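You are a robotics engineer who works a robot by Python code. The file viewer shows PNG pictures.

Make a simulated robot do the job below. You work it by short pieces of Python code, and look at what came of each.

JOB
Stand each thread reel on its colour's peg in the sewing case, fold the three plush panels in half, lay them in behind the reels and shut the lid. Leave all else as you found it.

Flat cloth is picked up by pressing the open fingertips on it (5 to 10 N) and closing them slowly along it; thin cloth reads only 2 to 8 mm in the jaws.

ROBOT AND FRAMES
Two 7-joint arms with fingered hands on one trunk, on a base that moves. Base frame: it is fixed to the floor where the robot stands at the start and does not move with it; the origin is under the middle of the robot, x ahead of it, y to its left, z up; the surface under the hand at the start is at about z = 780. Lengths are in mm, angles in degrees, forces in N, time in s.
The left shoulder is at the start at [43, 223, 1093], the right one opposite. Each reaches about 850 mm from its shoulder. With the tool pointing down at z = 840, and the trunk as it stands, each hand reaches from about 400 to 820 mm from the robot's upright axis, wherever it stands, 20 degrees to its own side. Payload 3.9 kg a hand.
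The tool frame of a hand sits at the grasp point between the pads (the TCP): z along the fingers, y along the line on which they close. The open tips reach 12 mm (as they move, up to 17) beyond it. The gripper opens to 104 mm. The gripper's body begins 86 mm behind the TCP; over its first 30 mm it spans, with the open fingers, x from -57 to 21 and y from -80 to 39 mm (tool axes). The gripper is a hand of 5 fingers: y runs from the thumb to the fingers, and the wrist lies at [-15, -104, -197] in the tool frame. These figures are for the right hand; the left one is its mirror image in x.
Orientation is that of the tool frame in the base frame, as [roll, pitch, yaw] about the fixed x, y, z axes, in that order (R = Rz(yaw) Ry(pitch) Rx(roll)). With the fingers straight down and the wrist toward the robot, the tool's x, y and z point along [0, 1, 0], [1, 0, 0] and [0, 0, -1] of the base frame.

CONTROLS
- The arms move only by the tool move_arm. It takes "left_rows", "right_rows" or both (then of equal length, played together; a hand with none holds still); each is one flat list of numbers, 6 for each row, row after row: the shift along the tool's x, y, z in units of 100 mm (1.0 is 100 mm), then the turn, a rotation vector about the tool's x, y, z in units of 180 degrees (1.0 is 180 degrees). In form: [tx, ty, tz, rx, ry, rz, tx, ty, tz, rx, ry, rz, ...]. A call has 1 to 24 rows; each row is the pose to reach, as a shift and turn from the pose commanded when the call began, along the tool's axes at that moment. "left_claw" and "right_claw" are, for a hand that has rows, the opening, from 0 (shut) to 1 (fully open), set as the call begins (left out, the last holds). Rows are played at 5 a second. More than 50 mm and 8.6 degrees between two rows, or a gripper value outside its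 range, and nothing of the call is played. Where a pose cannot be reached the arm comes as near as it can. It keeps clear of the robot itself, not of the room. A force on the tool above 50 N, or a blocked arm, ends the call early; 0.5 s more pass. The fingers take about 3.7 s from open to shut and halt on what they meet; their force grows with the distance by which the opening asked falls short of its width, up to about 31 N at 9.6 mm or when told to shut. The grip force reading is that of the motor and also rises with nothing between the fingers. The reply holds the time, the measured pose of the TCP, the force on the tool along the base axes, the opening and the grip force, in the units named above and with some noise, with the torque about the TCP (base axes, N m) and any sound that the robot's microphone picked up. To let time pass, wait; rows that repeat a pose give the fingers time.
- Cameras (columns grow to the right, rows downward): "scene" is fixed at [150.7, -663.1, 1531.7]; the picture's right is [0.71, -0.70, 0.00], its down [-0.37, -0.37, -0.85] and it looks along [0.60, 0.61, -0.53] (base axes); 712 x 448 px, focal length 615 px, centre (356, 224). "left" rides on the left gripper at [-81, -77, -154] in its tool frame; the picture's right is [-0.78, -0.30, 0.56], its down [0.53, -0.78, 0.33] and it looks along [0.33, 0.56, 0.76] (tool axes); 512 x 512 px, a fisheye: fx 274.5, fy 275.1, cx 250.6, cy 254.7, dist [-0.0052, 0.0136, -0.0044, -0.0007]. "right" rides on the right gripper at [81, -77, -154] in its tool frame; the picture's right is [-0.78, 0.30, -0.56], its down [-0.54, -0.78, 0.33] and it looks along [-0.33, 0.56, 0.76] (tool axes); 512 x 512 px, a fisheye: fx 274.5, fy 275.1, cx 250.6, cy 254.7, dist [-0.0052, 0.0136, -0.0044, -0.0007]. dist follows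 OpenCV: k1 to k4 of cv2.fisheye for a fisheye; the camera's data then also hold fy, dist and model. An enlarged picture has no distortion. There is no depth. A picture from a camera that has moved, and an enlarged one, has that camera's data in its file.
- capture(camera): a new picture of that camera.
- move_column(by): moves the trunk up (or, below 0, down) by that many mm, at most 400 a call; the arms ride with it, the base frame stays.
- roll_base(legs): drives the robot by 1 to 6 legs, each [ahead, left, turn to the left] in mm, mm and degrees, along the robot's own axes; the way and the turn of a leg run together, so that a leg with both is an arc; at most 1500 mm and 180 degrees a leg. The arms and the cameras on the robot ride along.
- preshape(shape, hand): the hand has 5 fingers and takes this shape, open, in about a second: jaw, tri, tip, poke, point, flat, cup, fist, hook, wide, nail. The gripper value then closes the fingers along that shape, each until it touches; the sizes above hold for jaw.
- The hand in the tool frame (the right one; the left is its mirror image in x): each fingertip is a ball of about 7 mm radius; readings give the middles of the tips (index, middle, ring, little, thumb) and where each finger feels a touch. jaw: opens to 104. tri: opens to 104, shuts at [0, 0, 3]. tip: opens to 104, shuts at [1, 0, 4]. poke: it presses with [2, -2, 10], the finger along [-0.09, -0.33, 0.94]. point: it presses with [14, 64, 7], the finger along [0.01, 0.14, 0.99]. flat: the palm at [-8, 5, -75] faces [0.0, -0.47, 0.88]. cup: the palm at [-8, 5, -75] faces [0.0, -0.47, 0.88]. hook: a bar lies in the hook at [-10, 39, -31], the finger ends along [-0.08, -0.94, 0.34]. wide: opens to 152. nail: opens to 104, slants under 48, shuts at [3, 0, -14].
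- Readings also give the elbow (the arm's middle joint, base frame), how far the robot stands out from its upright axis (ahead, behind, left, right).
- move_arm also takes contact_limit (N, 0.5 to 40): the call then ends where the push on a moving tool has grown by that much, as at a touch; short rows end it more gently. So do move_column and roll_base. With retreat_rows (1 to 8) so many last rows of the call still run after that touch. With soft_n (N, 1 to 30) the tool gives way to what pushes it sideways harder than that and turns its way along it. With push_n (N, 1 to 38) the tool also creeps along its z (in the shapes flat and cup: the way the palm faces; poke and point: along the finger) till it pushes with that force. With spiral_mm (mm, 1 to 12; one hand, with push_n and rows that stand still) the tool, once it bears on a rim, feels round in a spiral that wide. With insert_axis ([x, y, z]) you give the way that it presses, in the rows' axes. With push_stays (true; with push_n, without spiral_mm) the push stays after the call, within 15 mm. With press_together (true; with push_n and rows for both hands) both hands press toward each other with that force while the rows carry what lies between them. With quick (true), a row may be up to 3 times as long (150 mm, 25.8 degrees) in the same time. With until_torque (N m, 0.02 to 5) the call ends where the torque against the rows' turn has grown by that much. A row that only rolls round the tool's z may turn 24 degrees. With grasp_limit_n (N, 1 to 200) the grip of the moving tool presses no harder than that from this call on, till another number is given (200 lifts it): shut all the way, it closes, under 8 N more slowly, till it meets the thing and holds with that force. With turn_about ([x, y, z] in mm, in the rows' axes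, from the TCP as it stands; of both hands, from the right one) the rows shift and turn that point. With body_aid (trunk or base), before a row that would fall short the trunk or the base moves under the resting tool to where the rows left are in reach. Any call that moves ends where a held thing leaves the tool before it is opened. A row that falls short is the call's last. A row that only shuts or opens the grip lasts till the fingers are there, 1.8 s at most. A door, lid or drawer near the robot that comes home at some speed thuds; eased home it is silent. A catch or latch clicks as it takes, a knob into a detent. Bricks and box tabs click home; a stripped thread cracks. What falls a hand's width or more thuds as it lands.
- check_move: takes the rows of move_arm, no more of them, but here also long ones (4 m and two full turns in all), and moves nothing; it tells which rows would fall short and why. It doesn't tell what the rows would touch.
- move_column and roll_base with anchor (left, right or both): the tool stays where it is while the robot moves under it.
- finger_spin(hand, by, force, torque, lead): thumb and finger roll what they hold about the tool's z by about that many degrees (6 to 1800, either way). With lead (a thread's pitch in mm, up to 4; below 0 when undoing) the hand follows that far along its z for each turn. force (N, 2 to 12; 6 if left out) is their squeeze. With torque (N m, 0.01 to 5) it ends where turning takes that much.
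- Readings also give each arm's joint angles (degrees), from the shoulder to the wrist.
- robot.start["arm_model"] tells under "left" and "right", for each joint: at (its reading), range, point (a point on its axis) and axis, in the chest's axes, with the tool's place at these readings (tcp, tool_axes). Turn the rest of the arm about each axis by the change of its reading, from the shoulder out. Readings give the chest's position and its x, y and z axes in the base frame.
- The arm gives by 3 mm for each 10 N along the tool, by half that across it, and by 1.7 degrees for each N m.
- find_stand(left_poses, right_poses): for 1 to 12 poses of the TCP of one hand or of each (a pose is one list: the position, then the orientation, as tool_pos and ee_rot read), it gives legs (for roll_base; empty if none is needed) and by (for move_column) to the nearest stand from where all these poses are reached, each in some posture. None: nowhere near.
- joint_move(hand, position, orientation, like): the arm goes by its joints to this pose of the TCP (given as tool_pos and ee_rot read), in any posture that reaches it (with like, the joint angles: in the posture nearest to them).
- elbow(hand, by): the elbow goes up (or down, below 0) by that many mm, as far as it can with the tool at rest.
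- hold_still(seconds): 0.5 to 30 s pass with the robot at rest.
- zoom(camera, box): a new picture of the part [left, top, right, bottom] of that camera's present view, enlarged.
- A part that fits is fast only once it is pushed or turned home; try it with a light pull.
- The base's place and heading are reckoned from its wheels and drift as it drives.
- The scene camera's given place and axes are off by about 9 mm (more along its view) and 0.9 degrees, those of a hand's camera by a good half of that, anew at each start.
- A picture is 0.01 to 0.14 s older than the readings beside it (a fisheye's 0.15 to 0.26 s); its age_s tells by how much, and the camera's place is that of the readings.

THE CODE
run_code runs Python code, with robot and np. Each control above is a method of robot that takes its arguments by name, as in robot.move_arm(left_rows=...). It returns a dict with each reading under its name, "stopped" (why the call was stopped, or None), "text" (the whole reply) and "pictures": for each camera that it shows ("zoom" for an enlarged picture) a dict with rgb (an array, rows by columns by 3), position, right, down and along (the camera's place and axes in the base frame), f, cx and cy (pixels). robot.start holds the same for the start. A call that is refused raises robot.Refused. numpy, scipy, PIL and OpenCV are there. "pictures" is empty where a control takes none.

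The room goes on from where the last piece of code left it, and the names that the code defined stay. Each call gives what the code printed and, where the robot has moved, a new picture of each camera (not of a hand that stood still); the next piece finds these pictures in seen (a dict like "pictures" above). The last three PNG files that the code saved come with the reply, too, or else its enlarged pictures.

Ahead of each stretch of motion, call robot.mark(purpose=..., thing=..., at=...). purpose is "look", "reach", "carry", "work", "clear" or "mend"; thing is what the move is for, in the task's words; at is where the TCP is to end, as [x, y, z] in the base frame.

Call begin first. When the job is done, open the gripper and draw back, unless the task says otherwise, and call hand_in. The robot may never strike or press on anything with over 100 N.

Request:
begin()

```text
The code runs in /workdir/runs/start0.
clock: 0.0
left_tool_pos: [500.5, -59.3, 1212.9]
left_ee_rot: [-179.9, 0.0, 90.1]
left_force: [0.0, 0.0, 0.0]
left_ft_torque: [0.0, 0.0, 0.0]
left_width: 103.7
left_finger_force: 0.0
left_shape: jaw
left_fingertips: [[-6.7, 58.3, 2.4], [10.6, 59.0, 4.0], [28.8, 60.8, -0.3], [42.3, 57.3, -19.7], [-0.3, -59.1, 2.5]]
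left_joint angles: [134.3, 3.3, -82.8, 68.4, 88.0, -97.0, 65.2]
left_elbow: [301.0, 222.0, 1295.0]
right_tool_pos: [346.6, -366.4, 1184.6]
right_ee_rot: [-179.9, -0.1, 89.9]
right_force: [0.0, 0.0, 0.0]
right_ft_torque: [0.0, 0.0, 0.0]
right_width: 103.7
right_finger_force: 0.0
right_shape: jaw
right_fingertips: [[6.1, 58.4, 3.2], [-11.5, 58.3, 3.7], [-28.0, 59.8, -0.5], [-43.2, 57.7, -18.7], [-0.4, -59.2, 1.5]]
right_joint angles: [156.7, 76.8, -95.0, 112.2, 101.7, -104.2, 36.7]
right_elbow: [92.0, -537.0, 1173.0]
trunk travel left (down, up): [-213.0, 179.0]
robot x, y, heading: [1.8, -2.5, -0.1]
stands out: [580.0, 410.0, 290.0, 610.0]
chest position: [4.2, -2.3, 1096.5]
chest axes: [[0.9933, 0.0002, -0.1157], [0.0, 1.0, 0.0021], [0.1157, -0.0021, 0.9933]]
at 0 s; pictures: scene, right, left
```

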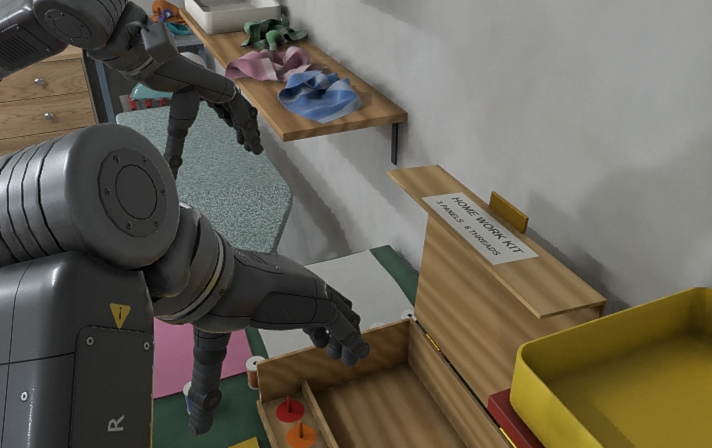

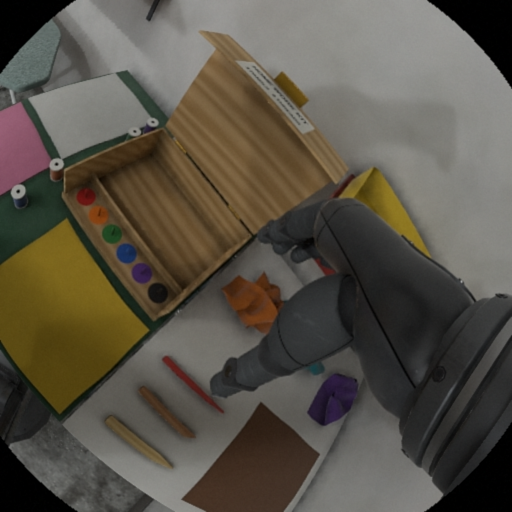

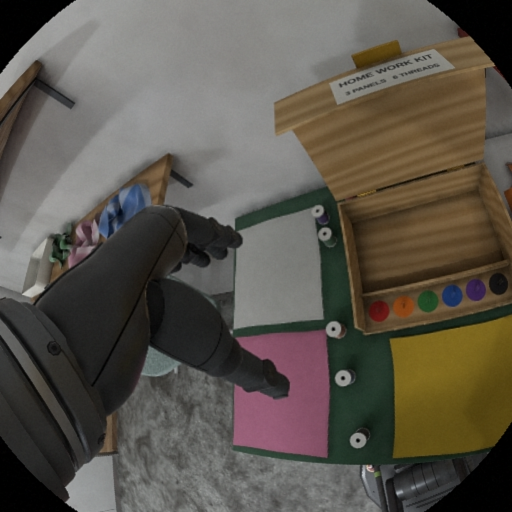

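```python
from PIL import Image
import cv2
print(robot.start.keys())
for k,v in robot.start['pictures'].items():
    print(k,{kk:vv for kk,vv in v.items() if kk!='rgb'})
print(robot.start['arm_model'])
def save(p,name,scale=1):
    im=Image.fromarray(p['rgb'] if isinstance(p,dict) else p)
    if scale!=1: im=im.resize((int(im.width*scale),int(im.height*scale)),Image.LANCZOS)
    im.save(name)
S0=robot.start['pictures']
save(S0['left'],'l.png',2);save(S0['right'],'r.png',2);save(S0['scene'],'s.png',2)
```

```text
dict_keys(['stopped', 'text', 'clock', 'left_tool_pos', 'left_ee_rot', 'left_force', 'left_ft_torque', 'left_width', 'left_finger_force', 'left_shape', 'left_fingertips', 'left_joint angles', 'left_elbow', 'right_tool_pos', 'right_ee_rot', 'right_force', 'right_ft_torque', 'right_width', 'right_finger_force', 'right_shape', 'right_fingertips', 'right_joint angles', 'right_elbow', 'trunk travel left (down, up)', 'robot x, y, heading', 'stands out', 'chest position', 'chest axes', 'pictures', 'arm_model'])
scene {'position': array([ 150.7, -663.1, 1531.7]), 'right': array([ 0.7127, -0.7015,  0.    ]), 'down': array([-0.3687, -0.3746, -0.8507]), 'along': array([ 0.5968,  0.6063, -0.5256]), 'f': 615.4, 'cx': 356.0, 'cy': 224.0, 'age_s': 0.093}
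right {'position': array([ 269.9, -285.6, 1338.3]), 'right': array([ 0.2974, -0.778 ,  0.5534]), 'down': array([-0.7783, -0.5332, -0.3313]), 'along': array([ 0.553 , -0.3323, -0.7641]), 'f': 274.5, 'cx': 250.6, 'cy': 254.7, 'fy': 275.1, 'dist': array([-0.0052,  0.0136, -0.0044, -0.0007]), 'model': 'fisheye', 'age_s': 0.168}
left {'position': array([ 423.3, -140.4, 1367.2]), 'right': array([-0.2959, -0.7757, -0.5575]), 'down': array([-0.779 ,  0.5337, -0.3292]), 'along': array([ 0.5529,  0.3369, -0.7621]), 'f': 274.5, 'cx': 250.6, 'cy': 254.7, 'fy': 275.1, 'dist': array([-0.0052,  0.0136, -0.0044, -0.0007]), 'model': 'fisheye', 'age_s': 0.196}
{'left': {'at': [134.29, 3.31, -82.77, 68.4, 88.01, -97.01, 65.16], 'range': [[-66.0, 170.0], [-23.0, 147.0], [-147.0, 147.0], [2.0, 144.0], [-164.0, 164.0], [-115.0, 115.0], [-172.0, 172.0]], 'point': [[39.1, 155.9, 0.2], [39.1, 225.4, 0.1], [109.3, 231.2, 68.6], [272.1, 224.9, 231.2], [306.9, 146.3, 280.0], [351.9, -38.5, 358.1], [389.8, -38.6, 318.2]], 'axis': [[-0.0002, -1.0, 0.0021], [-0.6989, 0.0017, 0.7153], [-0.7141, -0.0591, -0.6976], [0.6985, -0.1273, -0.7042], [-0.219, 0.8988, -0.3797], [-0.6566, -0.4236, -0.624], [-0.6896, 0.0021, 0.7242]], 'slides': [False, False, False, False, False, False, False], 'tcp': [478.4, -54.1, 174.2], 'tool_axes': [[-0.0014, 1.0, -0.0043], [0.9934, 0.0019, 0.1149], [0.1149, -0.0041, -0.9934]]}, 'right': {'at': [156.7, 76.78, -95.01, 112.22, 101.68, -104.23, 36.67], 'range': [[-66.0, 170.0], [-23.0, 147.0], [-147.0, 147.0], [2.0, 144.0], [-164.0, 164.0], [-115.0, 115.0], [-172.0, 172.0]], 'point': [[39.0, -151.2, 0.9], [39.0, -220.7, 1.0], [47.8, -316.4, 21.9], [77.7, -534.9, 87.6], [121.1, -495.0, 167.0], [202.3, -375.7, 313.4], [240.2, -375.8, 273.6]], 'axis': [[-0.0002, -1.0, 0.0021], [0.9188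, -0.0011, -0.3948], [0.0901, -0.9731, 0.2122], [-0.8817, 0.0212, 0.4714], [0.3947, 0.5805, 0.7122], [0.4317, -0.8014, 0.414], [0.6892, -0.0031, -0.7246]], 'slides': [False, False, False, False, False, False, False], 'tcp': [328.6, -361.4, 129.4], 'tool_axes': [[0.0014, 1.0, -0.0029], [0.9934, -0.001, 0.1143], [0.1143, -0.0031, -0.9934]]}}
at 0 s; pictures: l.png, r.png, s.png
```

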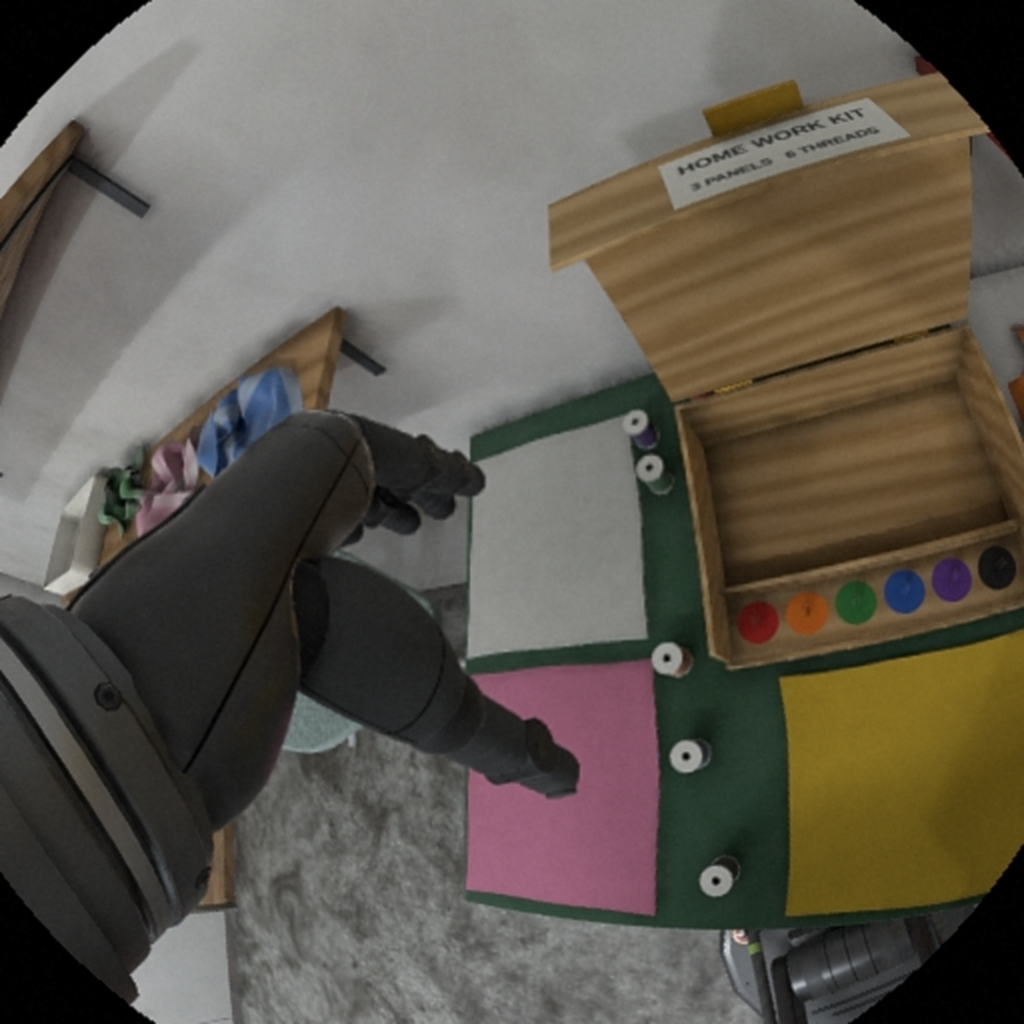

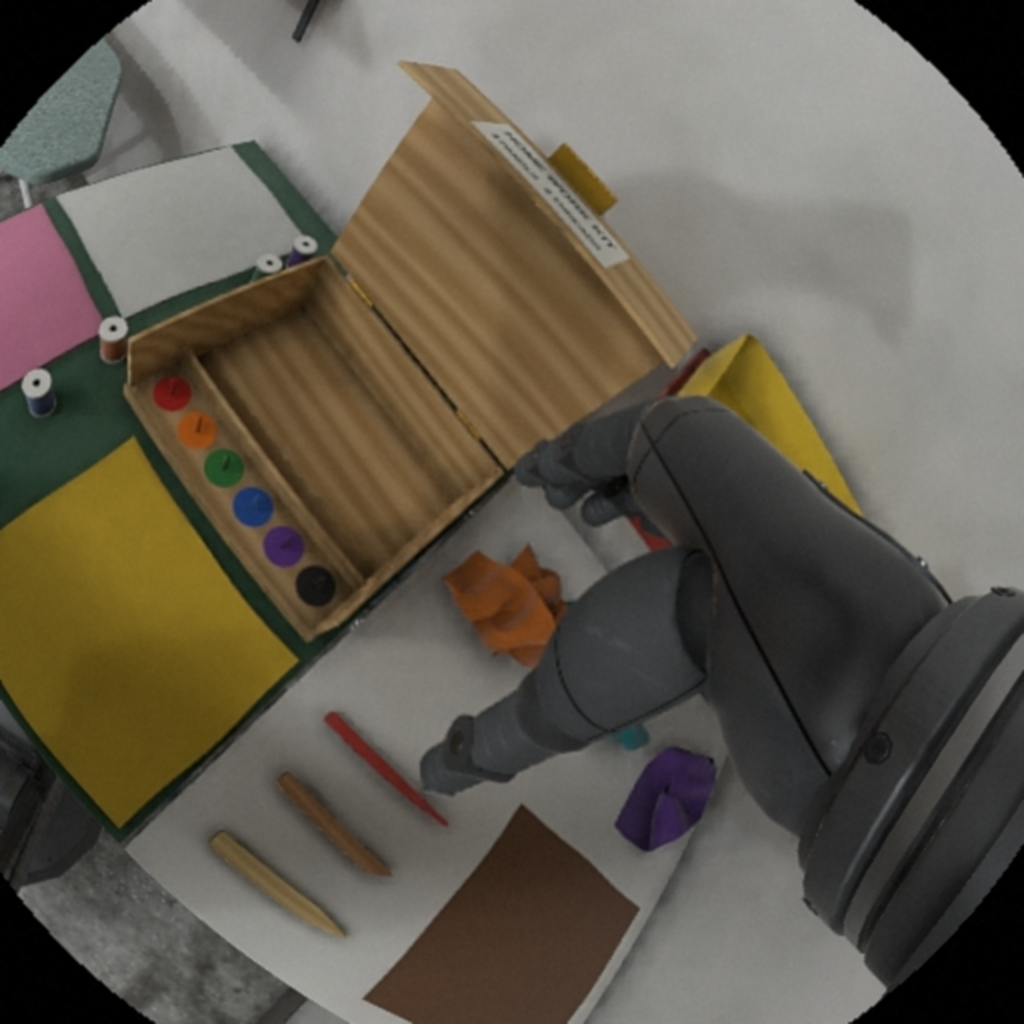

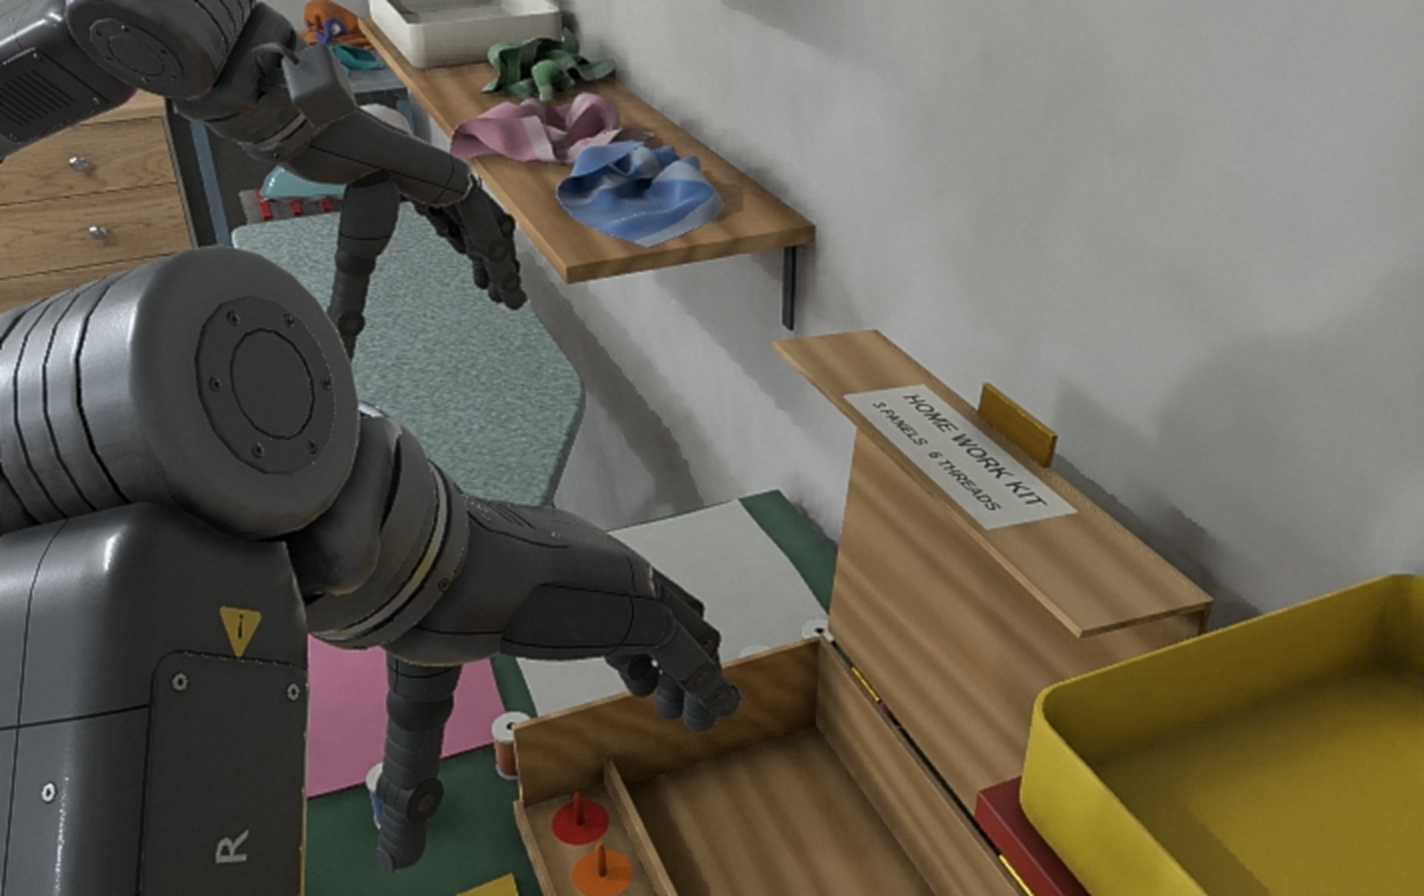

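```python
Z={}
def zoom(cam,box,name):
    r=robot.zoom(camera=cam,box=box)
    p=r['pictures']['zoom']; Z[name]=p; save(p,name+'.png')
    print(name,p['rgb'].shape,{kk:vv for kk,vv in p.items() if kk!='rgb'})
    return p
zoom('left',[280,180,400,300],'z1')
zoom('left',[290,300,450,460],'z2')
zoom('right',[0,90,190,280],'z3')
```

```text
z1 (512, 512, 3) {'position': array([ 423.3, -140.4, 1367.2]), 'right': array([-0.2959, -0.7757, -0.5575]), 'down': array([-0.779 ,  0.5337, -0.3292]), 'along': array([ 0.5529,  0.3369, -0.7621]), 'f': 992.8, 'cx': -107.1, 'cy': 318.4, 'age_s': 0.196}
z2 (512, 512, 3) {'position': array([ 423.3, -140.4, 1367.2]), 'right': array([-0.2959, -0.7757, -0.5575]), 'down': array([-0.779 ,  0.5337, -0.3292]), 'along': array([ 0.5529,  0.3369, -0.7621]), 'f': 489.2, 'cx': -69.0, 'cy': -82.2, 'age_s': 0.196}
z3 (512, 512, 3) {'position': array([ 269.9, -285.6, 1338.3]), 'right': array([ 0.2974, -0.778 ,  0.5534]), 'down': array([-0.7783, -0.5332, -0.3313]), 'along': array([ 0.553 , -0.3323, -0.7641]), 'f': 374.6, 'cx': 596.2, 'cy': 426.9, 'age_s': 0.168}
at 0 s; pictures: z1.png, z2.png, z3.png
```

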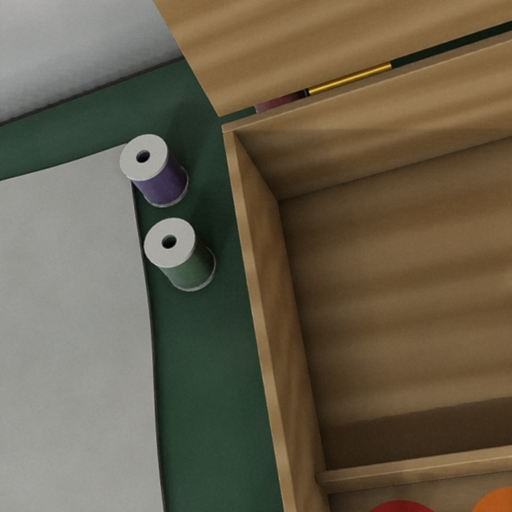

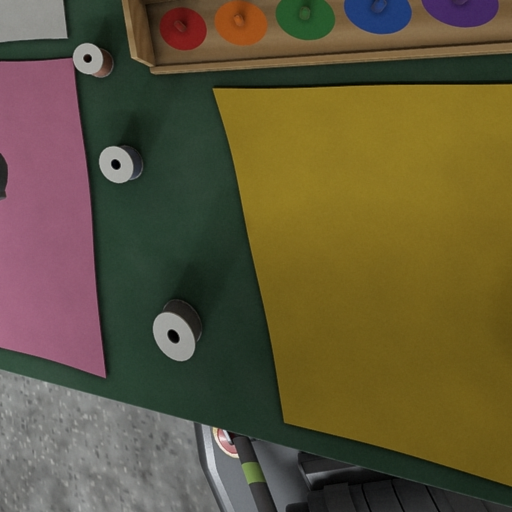

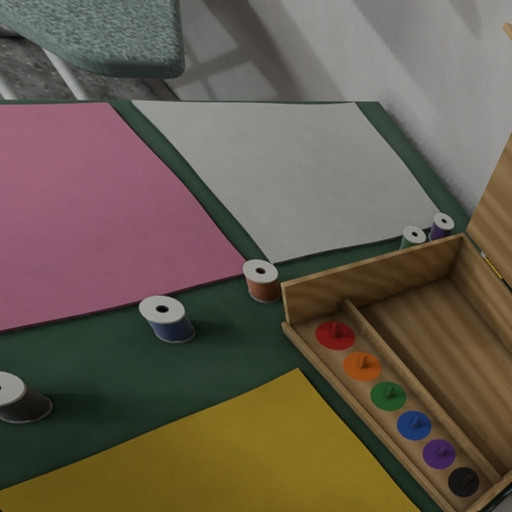

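```python
from scipy.spatial.transform import Rotation as Rot
def ray(p,u,v):
    if p.get('model')=='fisheye':
        K=np.array([[p['f'],0,p['cx']],[0,p['fy'],p['cy']],[0,0,1]])
        x=(u-p['cx'])/p['f'];y=(v-p['cy'])/p['fy']
        td=np.hypot(x,y);k=p['dist'];t=td
        for i in range(20):
            t=td/(1+k[0]*t**2+k[1]*t**4+k[2]*t**6+k[3]*t**8)
        d=np.array([x/max(td,1e-9)*np.sin(t),y/max(td,1e-9)*np.sin(t),np.cos(t)])
    else:
        d=np.array([(u-p['cx'])/p['f'],(v-p['cy'])/p.get('fy',p['f']),1.])
    w=d[0]*p['right']+d[1]*p['down']+d[2]*p['along']
    return np.array(p['position'],float),w/np.linalg.norm(w)
def proj(p,X):
    X=np.atleast_2d(np.array(X,float))-p['position']
    x=X@p['right'];y=X@p['down'];z=X@p['along']
    if p.get('model')=='fisheye':
        r=np.hypot(x,y);t=np.arctan2(r,z);k=p['dist']
        td=t*(1+k[0]*t**2+k[1]*t**4+k[2]*t**6+k[3]*t**8)
        return np.stack([p['cx']+p['f']*td*x/np.maximum(r,1e-9),p['cy']+p['fy']*td*y/np.maximum(r,1e-9)],1)
    return np.stack([p['cx']+p['f']*x/z,p['cy']+p.get('fy',p['f'])*y/z],1)
def onz(p,u,v,z):
    o,d=ray(p,u,v);return o+d*(z-o[2])/d[2]
def tri(*obs):
    A=np.zeros((3,3));b=np.zeros(3);R=[]
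    for p,u,v in obs:
        o,d=ray(p,u,v);M=np.eye(3)-np.outer(d,d);A+=M;b+=M@o;R.append((o,M))
    X=np.linalg.solve(A,b)
    return X.round(1),[round(float(np.linalg.norm(M@(X-o))),1) for o,M in R]
def ortho(p,x0,x1,y0,y1,z,s=2,grid=50):
    xs=np.arange(x1,x0,-1/s);ys=np.arange(y1,y0,-1/s)
    XX,YY=np.meshgrid(xs,ys,indexing='ij')
    uv=proj(p,np.stack([XX.ravel(),YY.ravel(),np.full(XX.size,z)],1)).astype(np.float32)
    im=cv2.remap(np.ascontiguousarray(p['rgb']),uv[:,0].reshape(XX.shape),uv[:,1].reshape(XX.shape),cv2.INTER_CUBIC)
    if grid:
        ov=im.copy()
        for x in range(int(np.ceil(x0/grid))*grid,int(x1),grid):
            r=int((x1-x)*s);cv2.line(ov,(0,r),(im.shape[1],r),(0,255,255),1);cv2.putText(im,str(x),(2,r-2),0,0.4,(255,255,0),1);cv2.putText(ov,str(x),(2,r-2),0,0.4,(255,255,0),1)
        for y in range(int(np.ceil(y0/grid))*grid,int(y1),grid):
            c=int((y1-y)*s);cv2.line(ov,(c,0),(c,im.shape[0]),(0,255,255),1);cv2.putText(im,str(y),(c+2,12),0,0.4,(255,255,0),1);cv2.putText(ov,str(y),(c+2,12),0,0.4,(255,255,0),1)
        im=cv2.addWeighted(im,0.7,ov,0.3,0)
    return im
np.set_printoptions(suppress=True,precision=1,linewidth=160)
L0=S0['left'];R0=S0['right'];C0=S0['scene']
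print('purple',tri((Z['z1'],143,156),(Z['z3'],443,220)))
print('green',tri((Z['z1'],169,241),(Z['z3'],414,234)))
print('orange',tri((Z['z2'],87,58),(Z['z3'],260,270)))
print('blue',tri((Z['z2'],116,164),(Z['z3'],162,308)))
print('black',tri((Z['z2'],174,336),(Z['z3'],-3,387)))
print('yellow corner',tri((Z['z2'],213,88),(Z['z3'],299,369)))
print('white corner',tri((Z['z2'],66,38),(Z['z3'],274,263)))
zoom('left',[330,170,390,230],'z4')
save(ortho(L0,150,850,-450,350,780,1.5),'o1.png')
save(ortho(R0,150,850,-550,350,780,1.5),'o2.png')
```

```text
purple (array([ 807.9, -108. ,  831.5]), [2.6, 2.6])
green (array([747.2, -94. , 827. ]), [2.5, 2.5])
orange (array([547.7, -15.2, 826.4]), [2.1, 2.1])
blue (array([447.8,   6.3, 827.1]), [1.8, 1.8])
black (array([318.9,  24.4, 826.1]), [2.9, 2.9])
yellow corner (array([ 479.7, -105.6,  780.6]), [2.9, 2.9])
white corner (array([589. ,   4.8, 786.1]), [3.8, 3.8])
z4 (512, 512, 3) {'position': array([ 423.3, -140.4, 1367.2]), 'right': array([-0.3, -0.8, -0.6]), 'down': array([-0.8,  0.5, -0.3]), 'along': array([ 0.6,  0.3, -0.8]), 'f': 1832.2, 'cx': -547.0, 'cy': 661.3, 'age_s': 0.196}
at 0 s; pictures: z4.png, o1.png, o2.png
```

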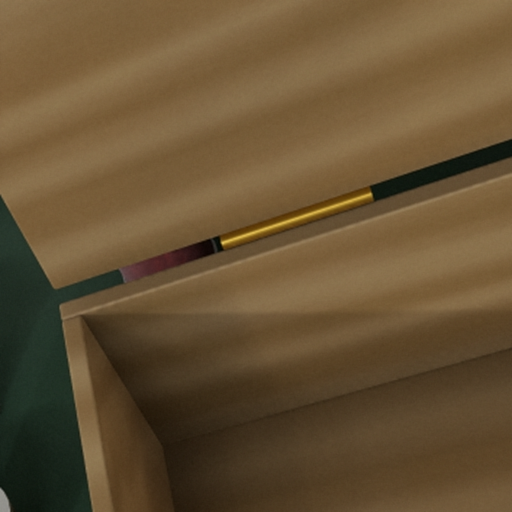

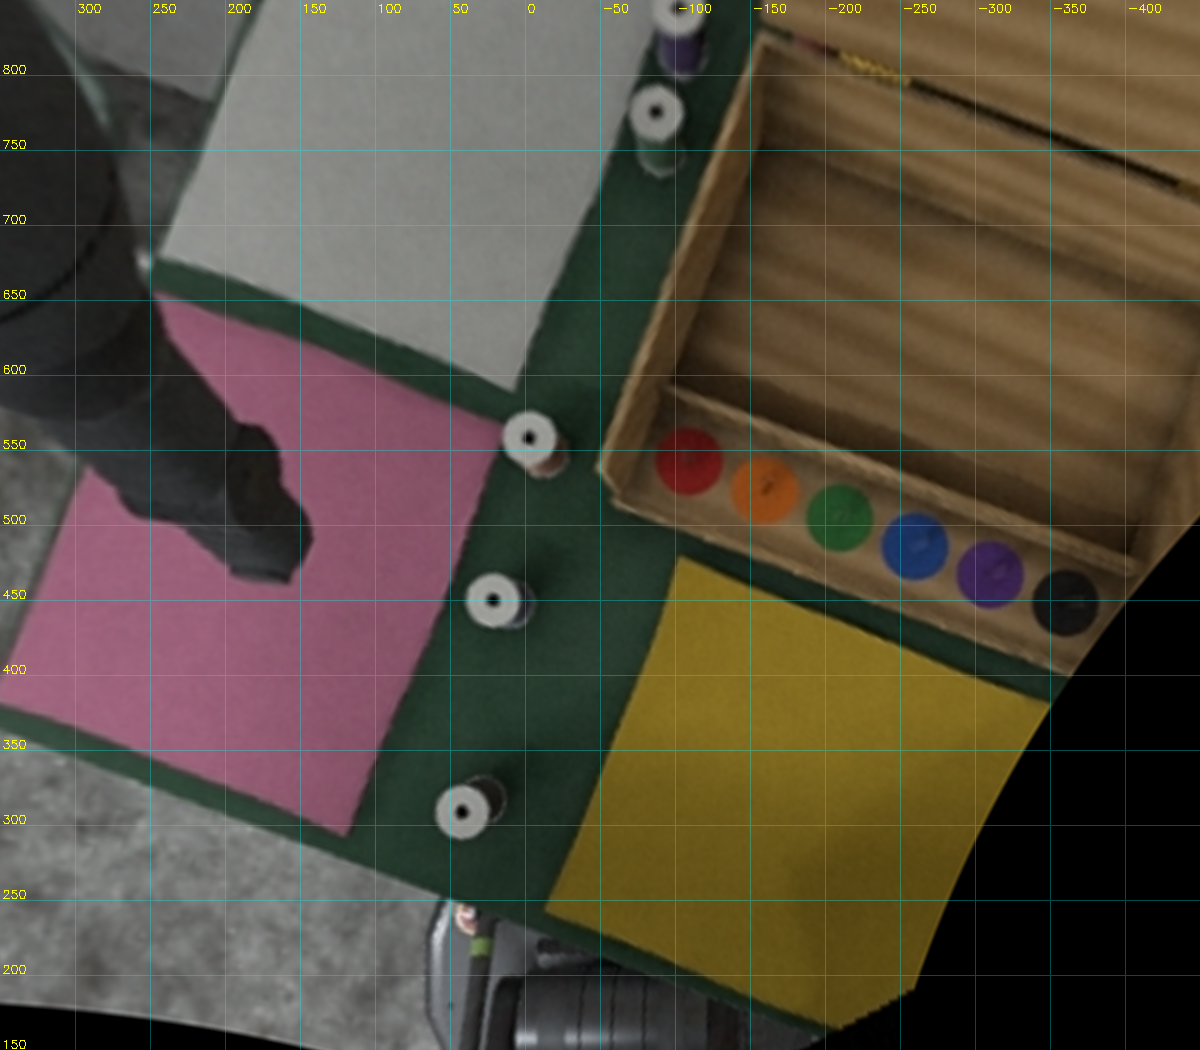

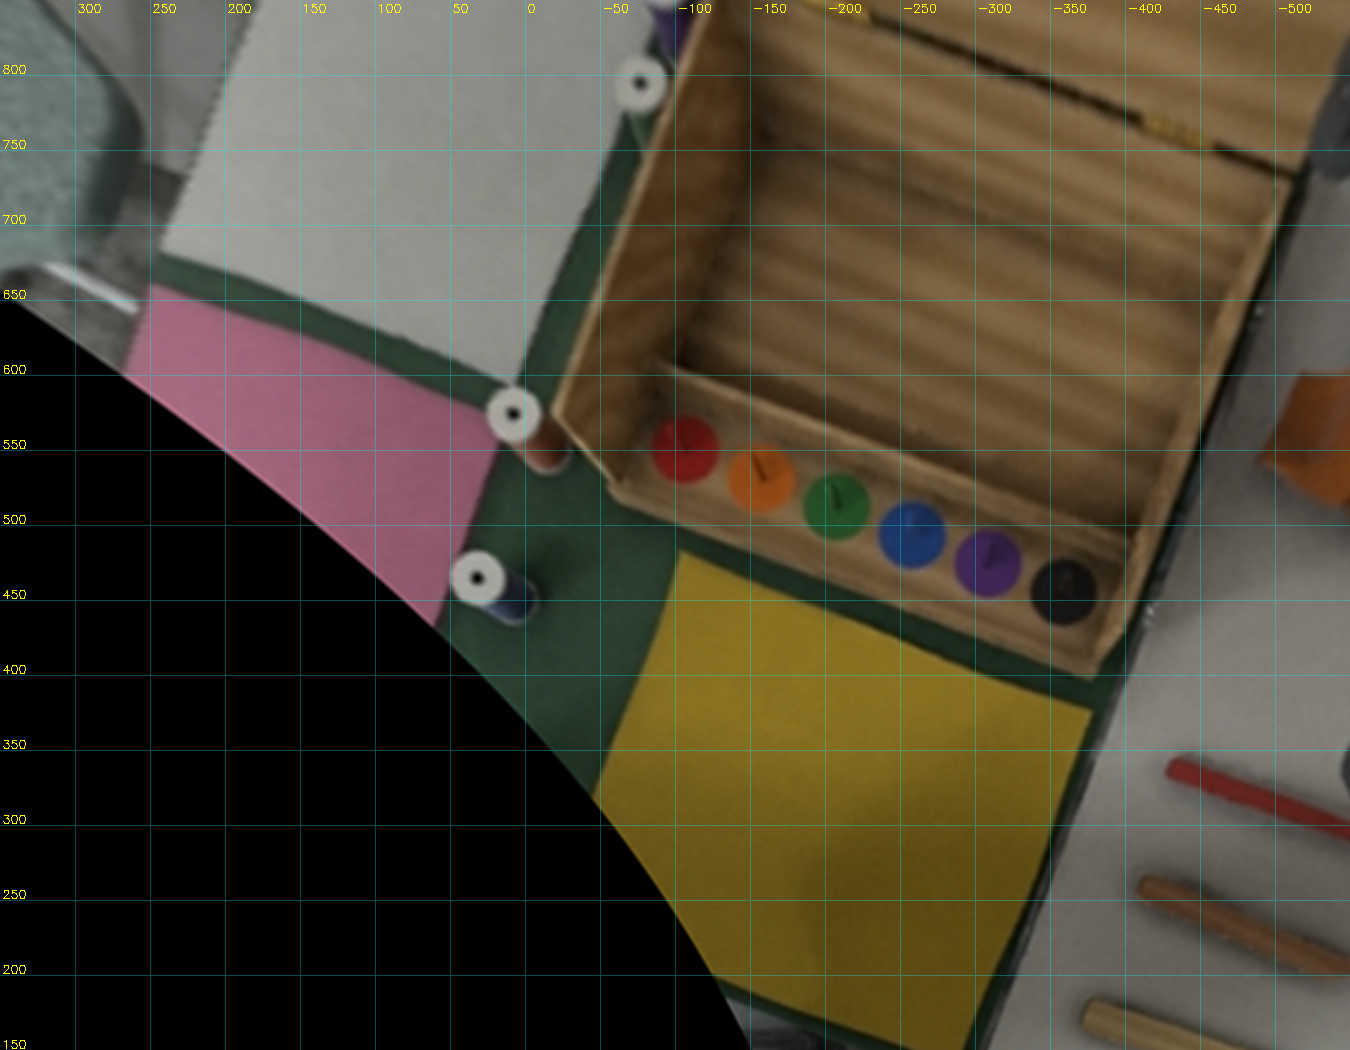

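```python
zoom('left',[250,10,512,272],'a1')
zoom('right',[150,10,370,230],'a2')
zoom('scene',[380,140,640,400],'a3')
```

```text
a1 (512, 512, 3) {'position': array([ 423.3, -140.4, 1367.2]), 'right': array([-0.3, -0.8, -0.6]), 'down': array([-0.8,  0.5, -0.3]), 'along': array([ 0.6,  0.3, -0.8]), 'f': 228.9, 'cx': 21.0, 'cy': 490.6, 'age_s': 0.196}
a2 (512, 512, 3) {'position': array([ 269.9, -285.6, 1338.3]), 'right': array([ 0.3, -0.8,  0.6]), 'down': array([-0.8, -0.5, -0.3]), 'along': array([ 0.6, -0.3, -0.8]), 'f': 403.1, 'cx': 231.2, 'cy': 548.1, 'age_s': 0.168}
a3 (448, 712, 3) {'position': array([ 150.7, -663.1, 1531.7]), 'right': array([ 0.7, -0.7,  0. ]), 'down': array([-0.4, -0.4, -0.9]), 'along': array([ 0.6,  0.6, -0.5]), 'f': 1060.4, 'cx': 98.6, 'cy': 144.7, 'age_s': 0.093}
at 0 s; pictures: a1.png, a2.png, a3.png
```

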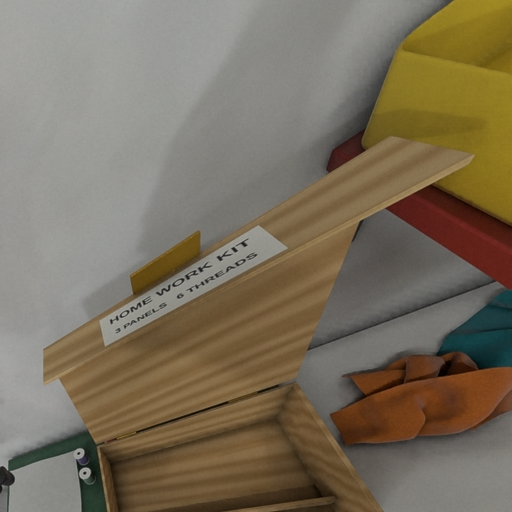

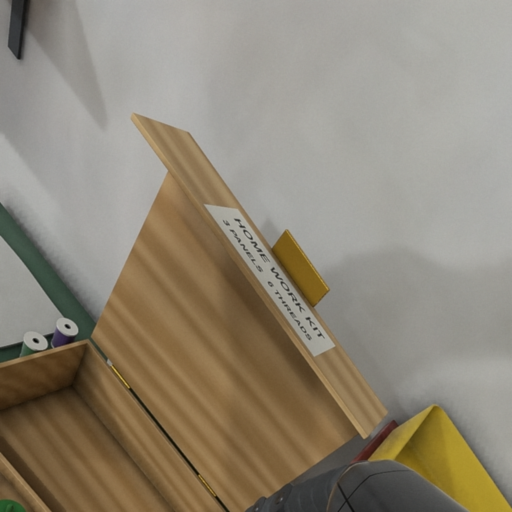

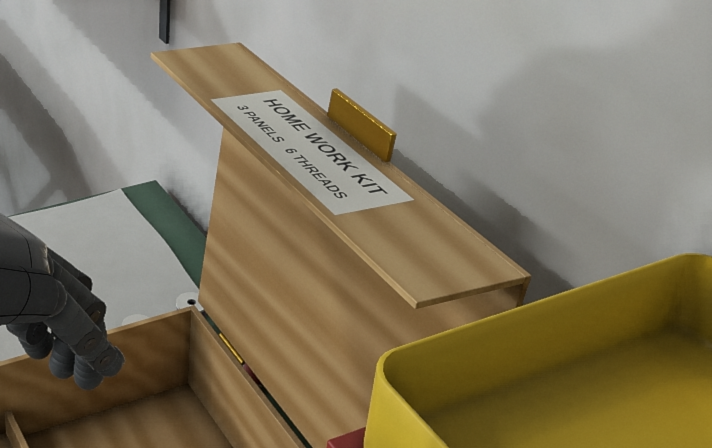

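```python
zoom('left',[340,250,450,360],'b1')
zoom('right',[50,160,190,330],'b2')
zoom('scene',[230,340,338,448],'b3')
```

```text
b1 (512, 512, 3) {'position': array([ 423.3, -140.4, 1367.2]), 'right': array([-0.3, -0.8, -0.6]), 'down': array([-0.8,  0.5, -0.3]), 'along': array([ 0.6,  0.3, -0.8]), 'f': 838.5, 'cx': -283.5, 'cy': 55.1, 'age_s': 0.196}
b2 (512, 512, 3) {'position': array([ 269.9, -285.6, 1338.3]), 'right': array([ 0.3, -0.8,  0.6]), 'down': array([-0.8, -0.5, -0.3]), 'along': array([ 0.6, -0.3, -0.8]), 'f': 646.6, 'cx': 633.7, 'cy': 287.6, 'age_s': 0.168}
b3 (448, 712, 3) {'position': array([ 150.7, -663.1, 1531.7]), 'right': array([ 0.7, -0.7,  0. ]), 'down': array([-0.4, -0.4, -0.9]), 'along': array([ 0.6,  0.6, -0.5]), 'f': 2552.9, 'cx': 654.7, 'cy': -481.2, 'age_s': 0.093}
at 0 s; pictures: b1.png, b2.png, b3.png
```

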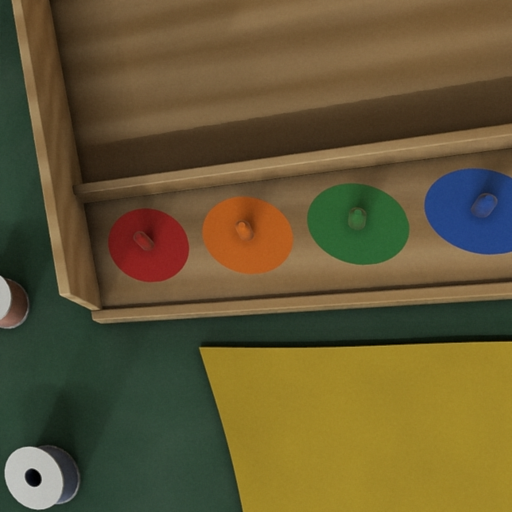

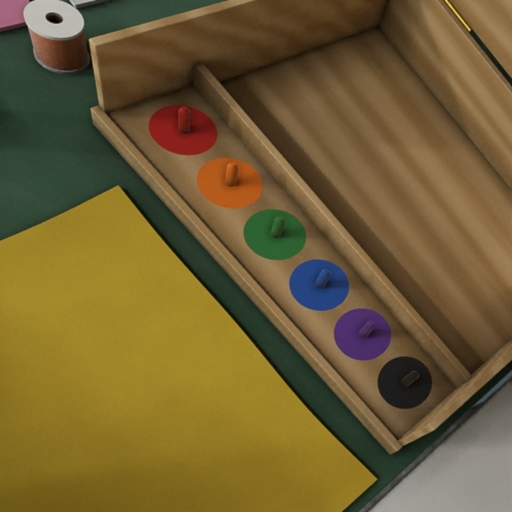

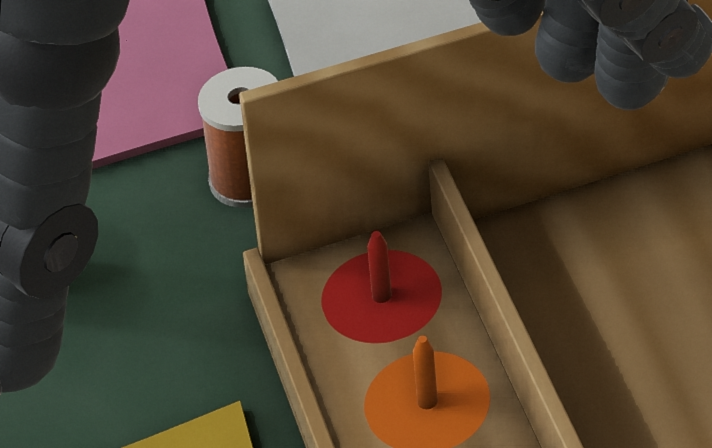

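```python
P={}
def T3(n,*o):
    X,e=tri(*[(Z[a],u,v) for a,u,v in o]);P[n]=X;print(n,X,e)
T3('apronFL',('a1',44,381),('a2',133,114),('a3',151,53))
T3('apronBL',('a1',44,349),('a2',189,133),('a3',240,42))
T3('apronFR',('a1',474,155),('a2',367,436),('a3',417,303))
T3('apronBR',('a1',393,136),('a2',387,413),('a3',530,275))
T3('tabL',('a1',131,274),('a2',287,230),('a3',335,89))
T3('tabR',('a1',200,231),('a2',329,290),('a3',396,133))
T3('BLtop',('z1',222,128),('a2',90,340),('a3',194,307))
T3('FLtop',('b1',60,293),('b2',90,39),('b3',241,96))
T3('lipL',('b1',93,321),('b2',91,108),('b3',244,252))
T3('red',('b1',148,245),('b2',183,130),('b3',381,297))
T3('orange',('b1',248,235),('b2',230,182),('b3',427,403))
T3('redtip',('b1',139,236),('b2',184,109),('b3',376,233))
T3('div',('b1',76,189),('b2',198,66),('b3',436,162))
T3('green',('b1',358,224),('b2',275,234))
T3('blue',('b1',482,211),('b2',319,285))
print('pur',tri((L0,476,289.3),(Z['b2'],362,334)))
print('blk',tri((L0,498.5,284),(Z['b2'],405,382)))
T3('BLfloor',('z1',279,202),('a2',75,387),('a3',188,384))
print('BRtop',tri((Z['a1'],297,383),(R0,252,236)))
print('lipR',onz(Z['b2'],395,449,795))
th=np.radians(-20.5)
def setT(th_):
    global th,U,V
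    th=th_;U=np.array([np.cos(th),np.sin(th),0]);V=np.array([-np.sin(th),np.cos(th),0])
setT(th)
def toT(X):X=np.array(X,float);return np.stack([X@U,X@V,X[...,2]],-1)
def frT(t):t=np.array(t,float);return t[...,0:1]*U+t[...,1:2]*V+t[...,2:3]*np.array([0,0,1.])
for k in P:print(k,toT(P[k]))
def orthoT(p,u0,u1,v0,v1,z,s=2,grid=50):
    q=dict(p)
    for k in ['position','right','down','along']:q[k]=toT(p[k])
    return ortho(q,u0,u1,v0,v1,z,s,grid)
save(orthoT(L0,150,1000,-300,520,780,1.3),'o1.png')
save(orthoT(R0,150,1000,-600,520,780,1.2),'o2.png')
```

```text
apronFL [ 724.8 -139.1 1145.8] [0.7, 5.8, 5.2]
apronBL [ 804.1 -167.4 1137.5] [2.7, 6.8, 4.6]
apronFR [ 602.8 -459.2 1146.2] [1.8, 5.6, 4.0]
apronBR [ 679.5 -489.  1138.8] [2.7, 5.5, 3.1]
tabL [ 754.2 -295.8 1161.8] [1.5, 6.0, 4.7]
tabR [ 730.  -361.8 1161.1] [3.2, 6.1, 3.5]
BLtop [ 780.2 -155.6  854.2] [5.5, 8.8, 4.9]
FLtop [526.6 -60.3 857.1] [4.0, 6.4, 4.4]
lipL [520.2 -57.9 776.9] [5.5, 6.3, 4.4]
red [ 546.6 -109.7  772.8] [4.7, 6.5, 4.0]
orange [ 527.1 -160.7  774.5] [4.7, 6.9, 4.0]
redtip [ 546.2 -110.1  807.1] [4.3, 5.5, 3.5]
div [590.2 -92.3 799.4] [4.2, 5.8, 3.7]
green [ 501.7 -209.7  799.7] [2.5, 2.5]
blue [ 483.8 -258.5  797.6] [2.3, 2.3]
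pur (array([ 466.3, -307.6,  796.7]), [1.6, 1.6])
blk (array([ 447.5, -356. ,  796.9]), [2.6, 2.6])
BLfloor [ 771.9 -161.1  758.9] [6.2, 8.1, 3.6]
BRtop (array([ 638.7, -465.7,  884.5]), [4.6, 4.6])
lipR [ 398.6 -377.7  795. ]
apronFL [ 727.6  123.5 1145.8]
apronBL [ 811.8  124.8 1137.5]
apronFR [ 725.4 -219.  1146.2]
apronBR [ 807.7 -220.1 1138.8]
tabL [ 810.   -12.9 1161.8]
tabR [ 810.5  -83.2 1161.1]
BLtop [785.3 127.5 854.2]
FLtop [514.4 127.9 857.1]
lipL [507.5 127.9 776.9]
red [550.4  88.7 772.8]
orange [550.   34.1 774.5]
redtip [550.2  88.2 807.1]
div [585.1 120.2 799.4]
green [543.4 -20.7 799.7]
blue [543.7 -72.7 797.6]
BLfloor [779.4 119.4 758.9]
at 0 s; pictures: o1.png, o2.png
```

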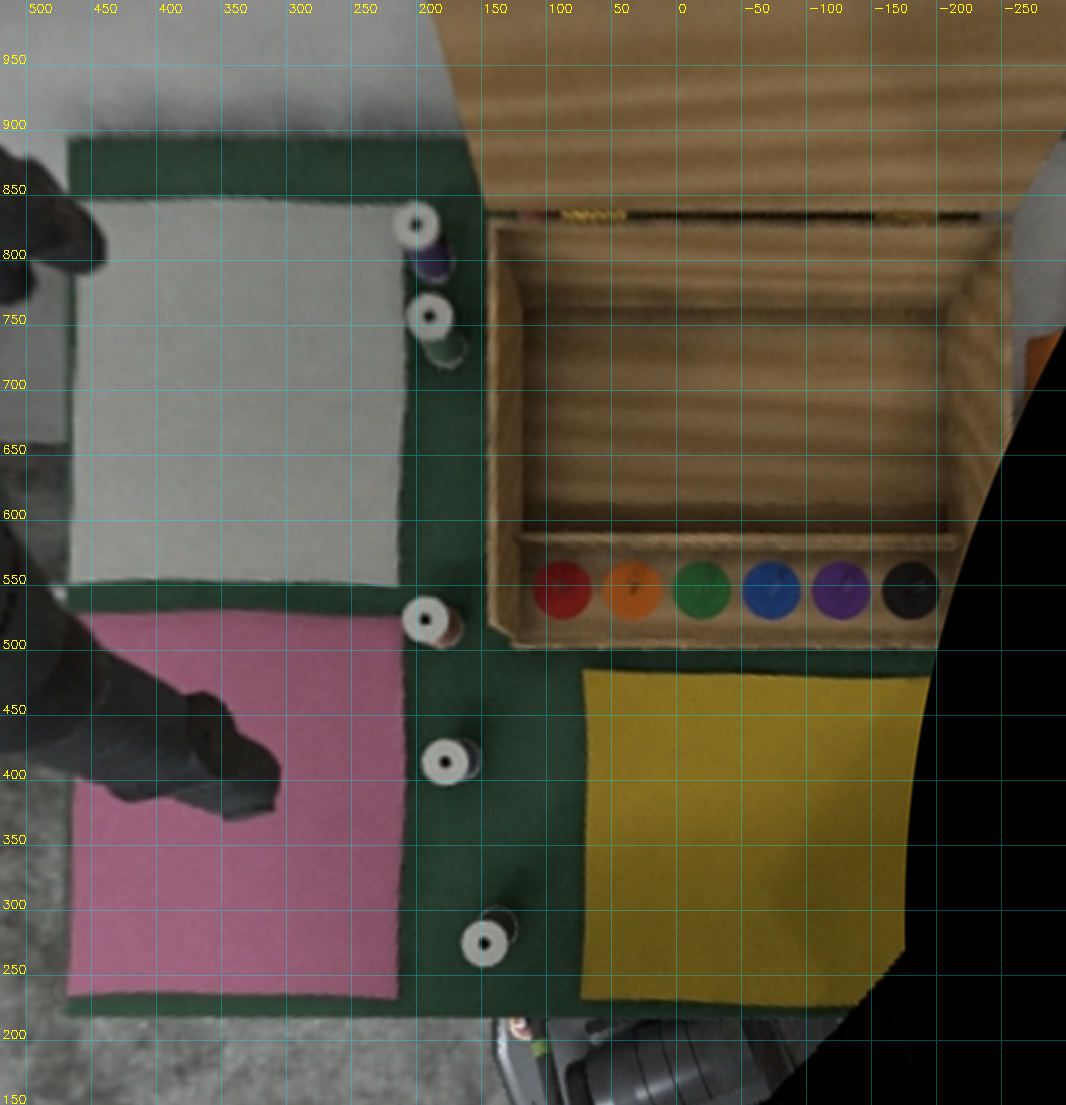

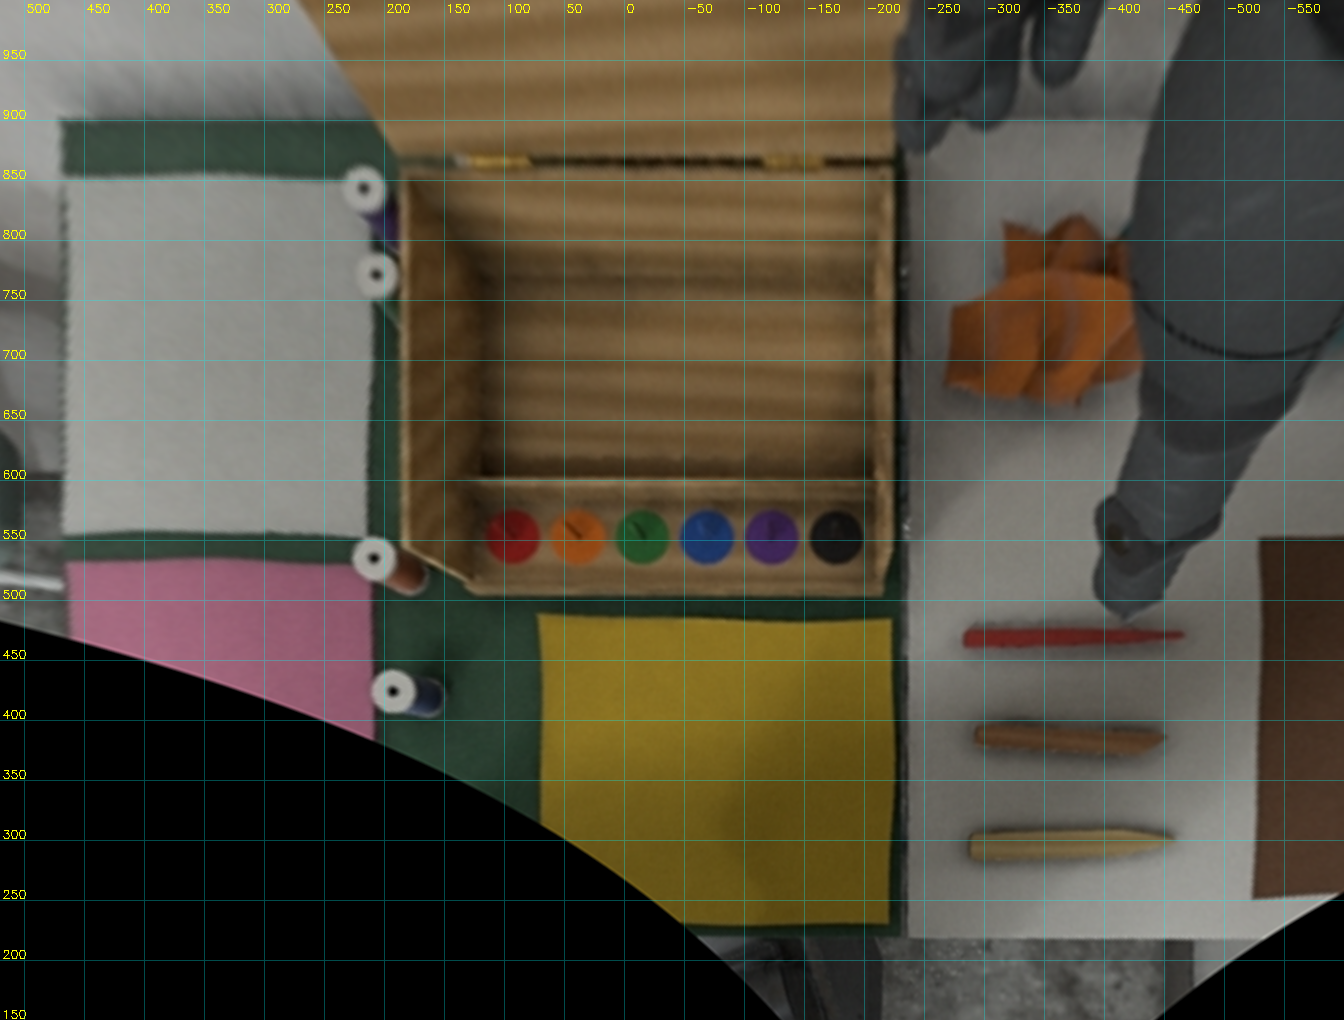

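```python
import inspect
print([m for m in dir(robot) if not m.startswith('_')])
ZZ=np.array([0,0,1.])
def rx(a):return Rot.from_euler('x',a,degrees=True).as_matrix()
def ry(a):return Rot.from_euler('y',a,degrees=True).as_matrix()
def rz(a):return Rot.from_euler('z',a,degrees=True).as_matrix()
RD=np.array([[0,1,0],[1,0,0],[0,0,-1.]]).T
def ori(yaw=0,pitch=0,lean=0):
    # table frame. yaw about z (ccw); pitch>0: fingers point forward; lean>0: wrist leans to the left
    return rz(yaw)@rx(-lean)@ry(-pitch)@RD
def TB(): return np.stack([U,V,ZZ],1)
def pose(p,R): return TB()@np.array(p,float),TB()@R
def eul(R): return Rot.from_matrix(R).as_euler('xyz',degrees=True)
def pl(p,R):
    a,b=pose(p,R);return [float(x) for x in list(a)+list(eul(b))]
print(ori(0,20,0)[:,2].round(2),ori(0,0,20)[:,2].round(2))
def fs(l=None,r=None):
    kw={}
    if l:kw['left_poses']=[pl(*x) for x in l]
    if r:kw['right_poses']=[pl(*x) for x in r]
    o=robot.find_stand(**kw);print(o['text'])
    return o
fs(l=[((290,134,820),ori(-20))])
fs(l=[((795,182,820),ori(0))])
fs(l=[((820,107,815),ori(0,0,55))])
fs(l=[((820,107,815),ori(-60,20,0))])
fs(l=[((290,134,820),ori(-20)),((544,-177,820),ori(0)),((795,182,820),ori(0))])
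fs(l=[((700,430,785),ori(-10)),((720,50,800),ori(-10))],r=[((700,250,785),ori(10)),((720,-140,800),ori(10))])
fs(l=[((382,430,785),ori(-10)),((720,50,800),ori(-10))],r=[((382,250,785),ori(10)),((720,-140,800),ori(10))])
fs(l=[((357,25,785),ori(-10)),((720,50,800),ori(-10))],r=[((357,-167,785),ori(10)),((720,-140,800),ori(10))])
print(tri((C0,523,344),(R0,375,168)),toT(tri((C0,708,288),(R0,375,168))[0]))
```

```text
['Refused', 'start']
[ 0.3  0.  -0.9] [ 0.  -0.3 -0.9]
legs: []
by: 0.0
legs: [[150.0, 75.0, 0.0], [0.0, 0.0, -30.0]]
by: -100.0
legs: [[150.0, 75.0, 0.0], [0.0, 0.0, -30.0]]
by: -100.0
legs: [[150.0, 75.0, 0.0], [0.0, 0.0, -30.0]]
by: -100.0
legs: [[-75.0, -75.0, 0.0], [0.0, 0.0, -60.0]]
by: -200.0
legs: [[150.0, 75.0, 0.0], [0.0, 0.0, -15.0]]
by: -100.0
legs: [[0.0, 0.0, -15.0]]
by: -100.0
legs: [[75.0, 75.0, 0.0], [0.0, 0.0, -30.0]]
by: 0.0
(array([ 548.2, -466.4, 1197.2]), [38.8, 38.8]) [ 906.4 -256.3 1149.9]
at 0 s; pictures: scene
```

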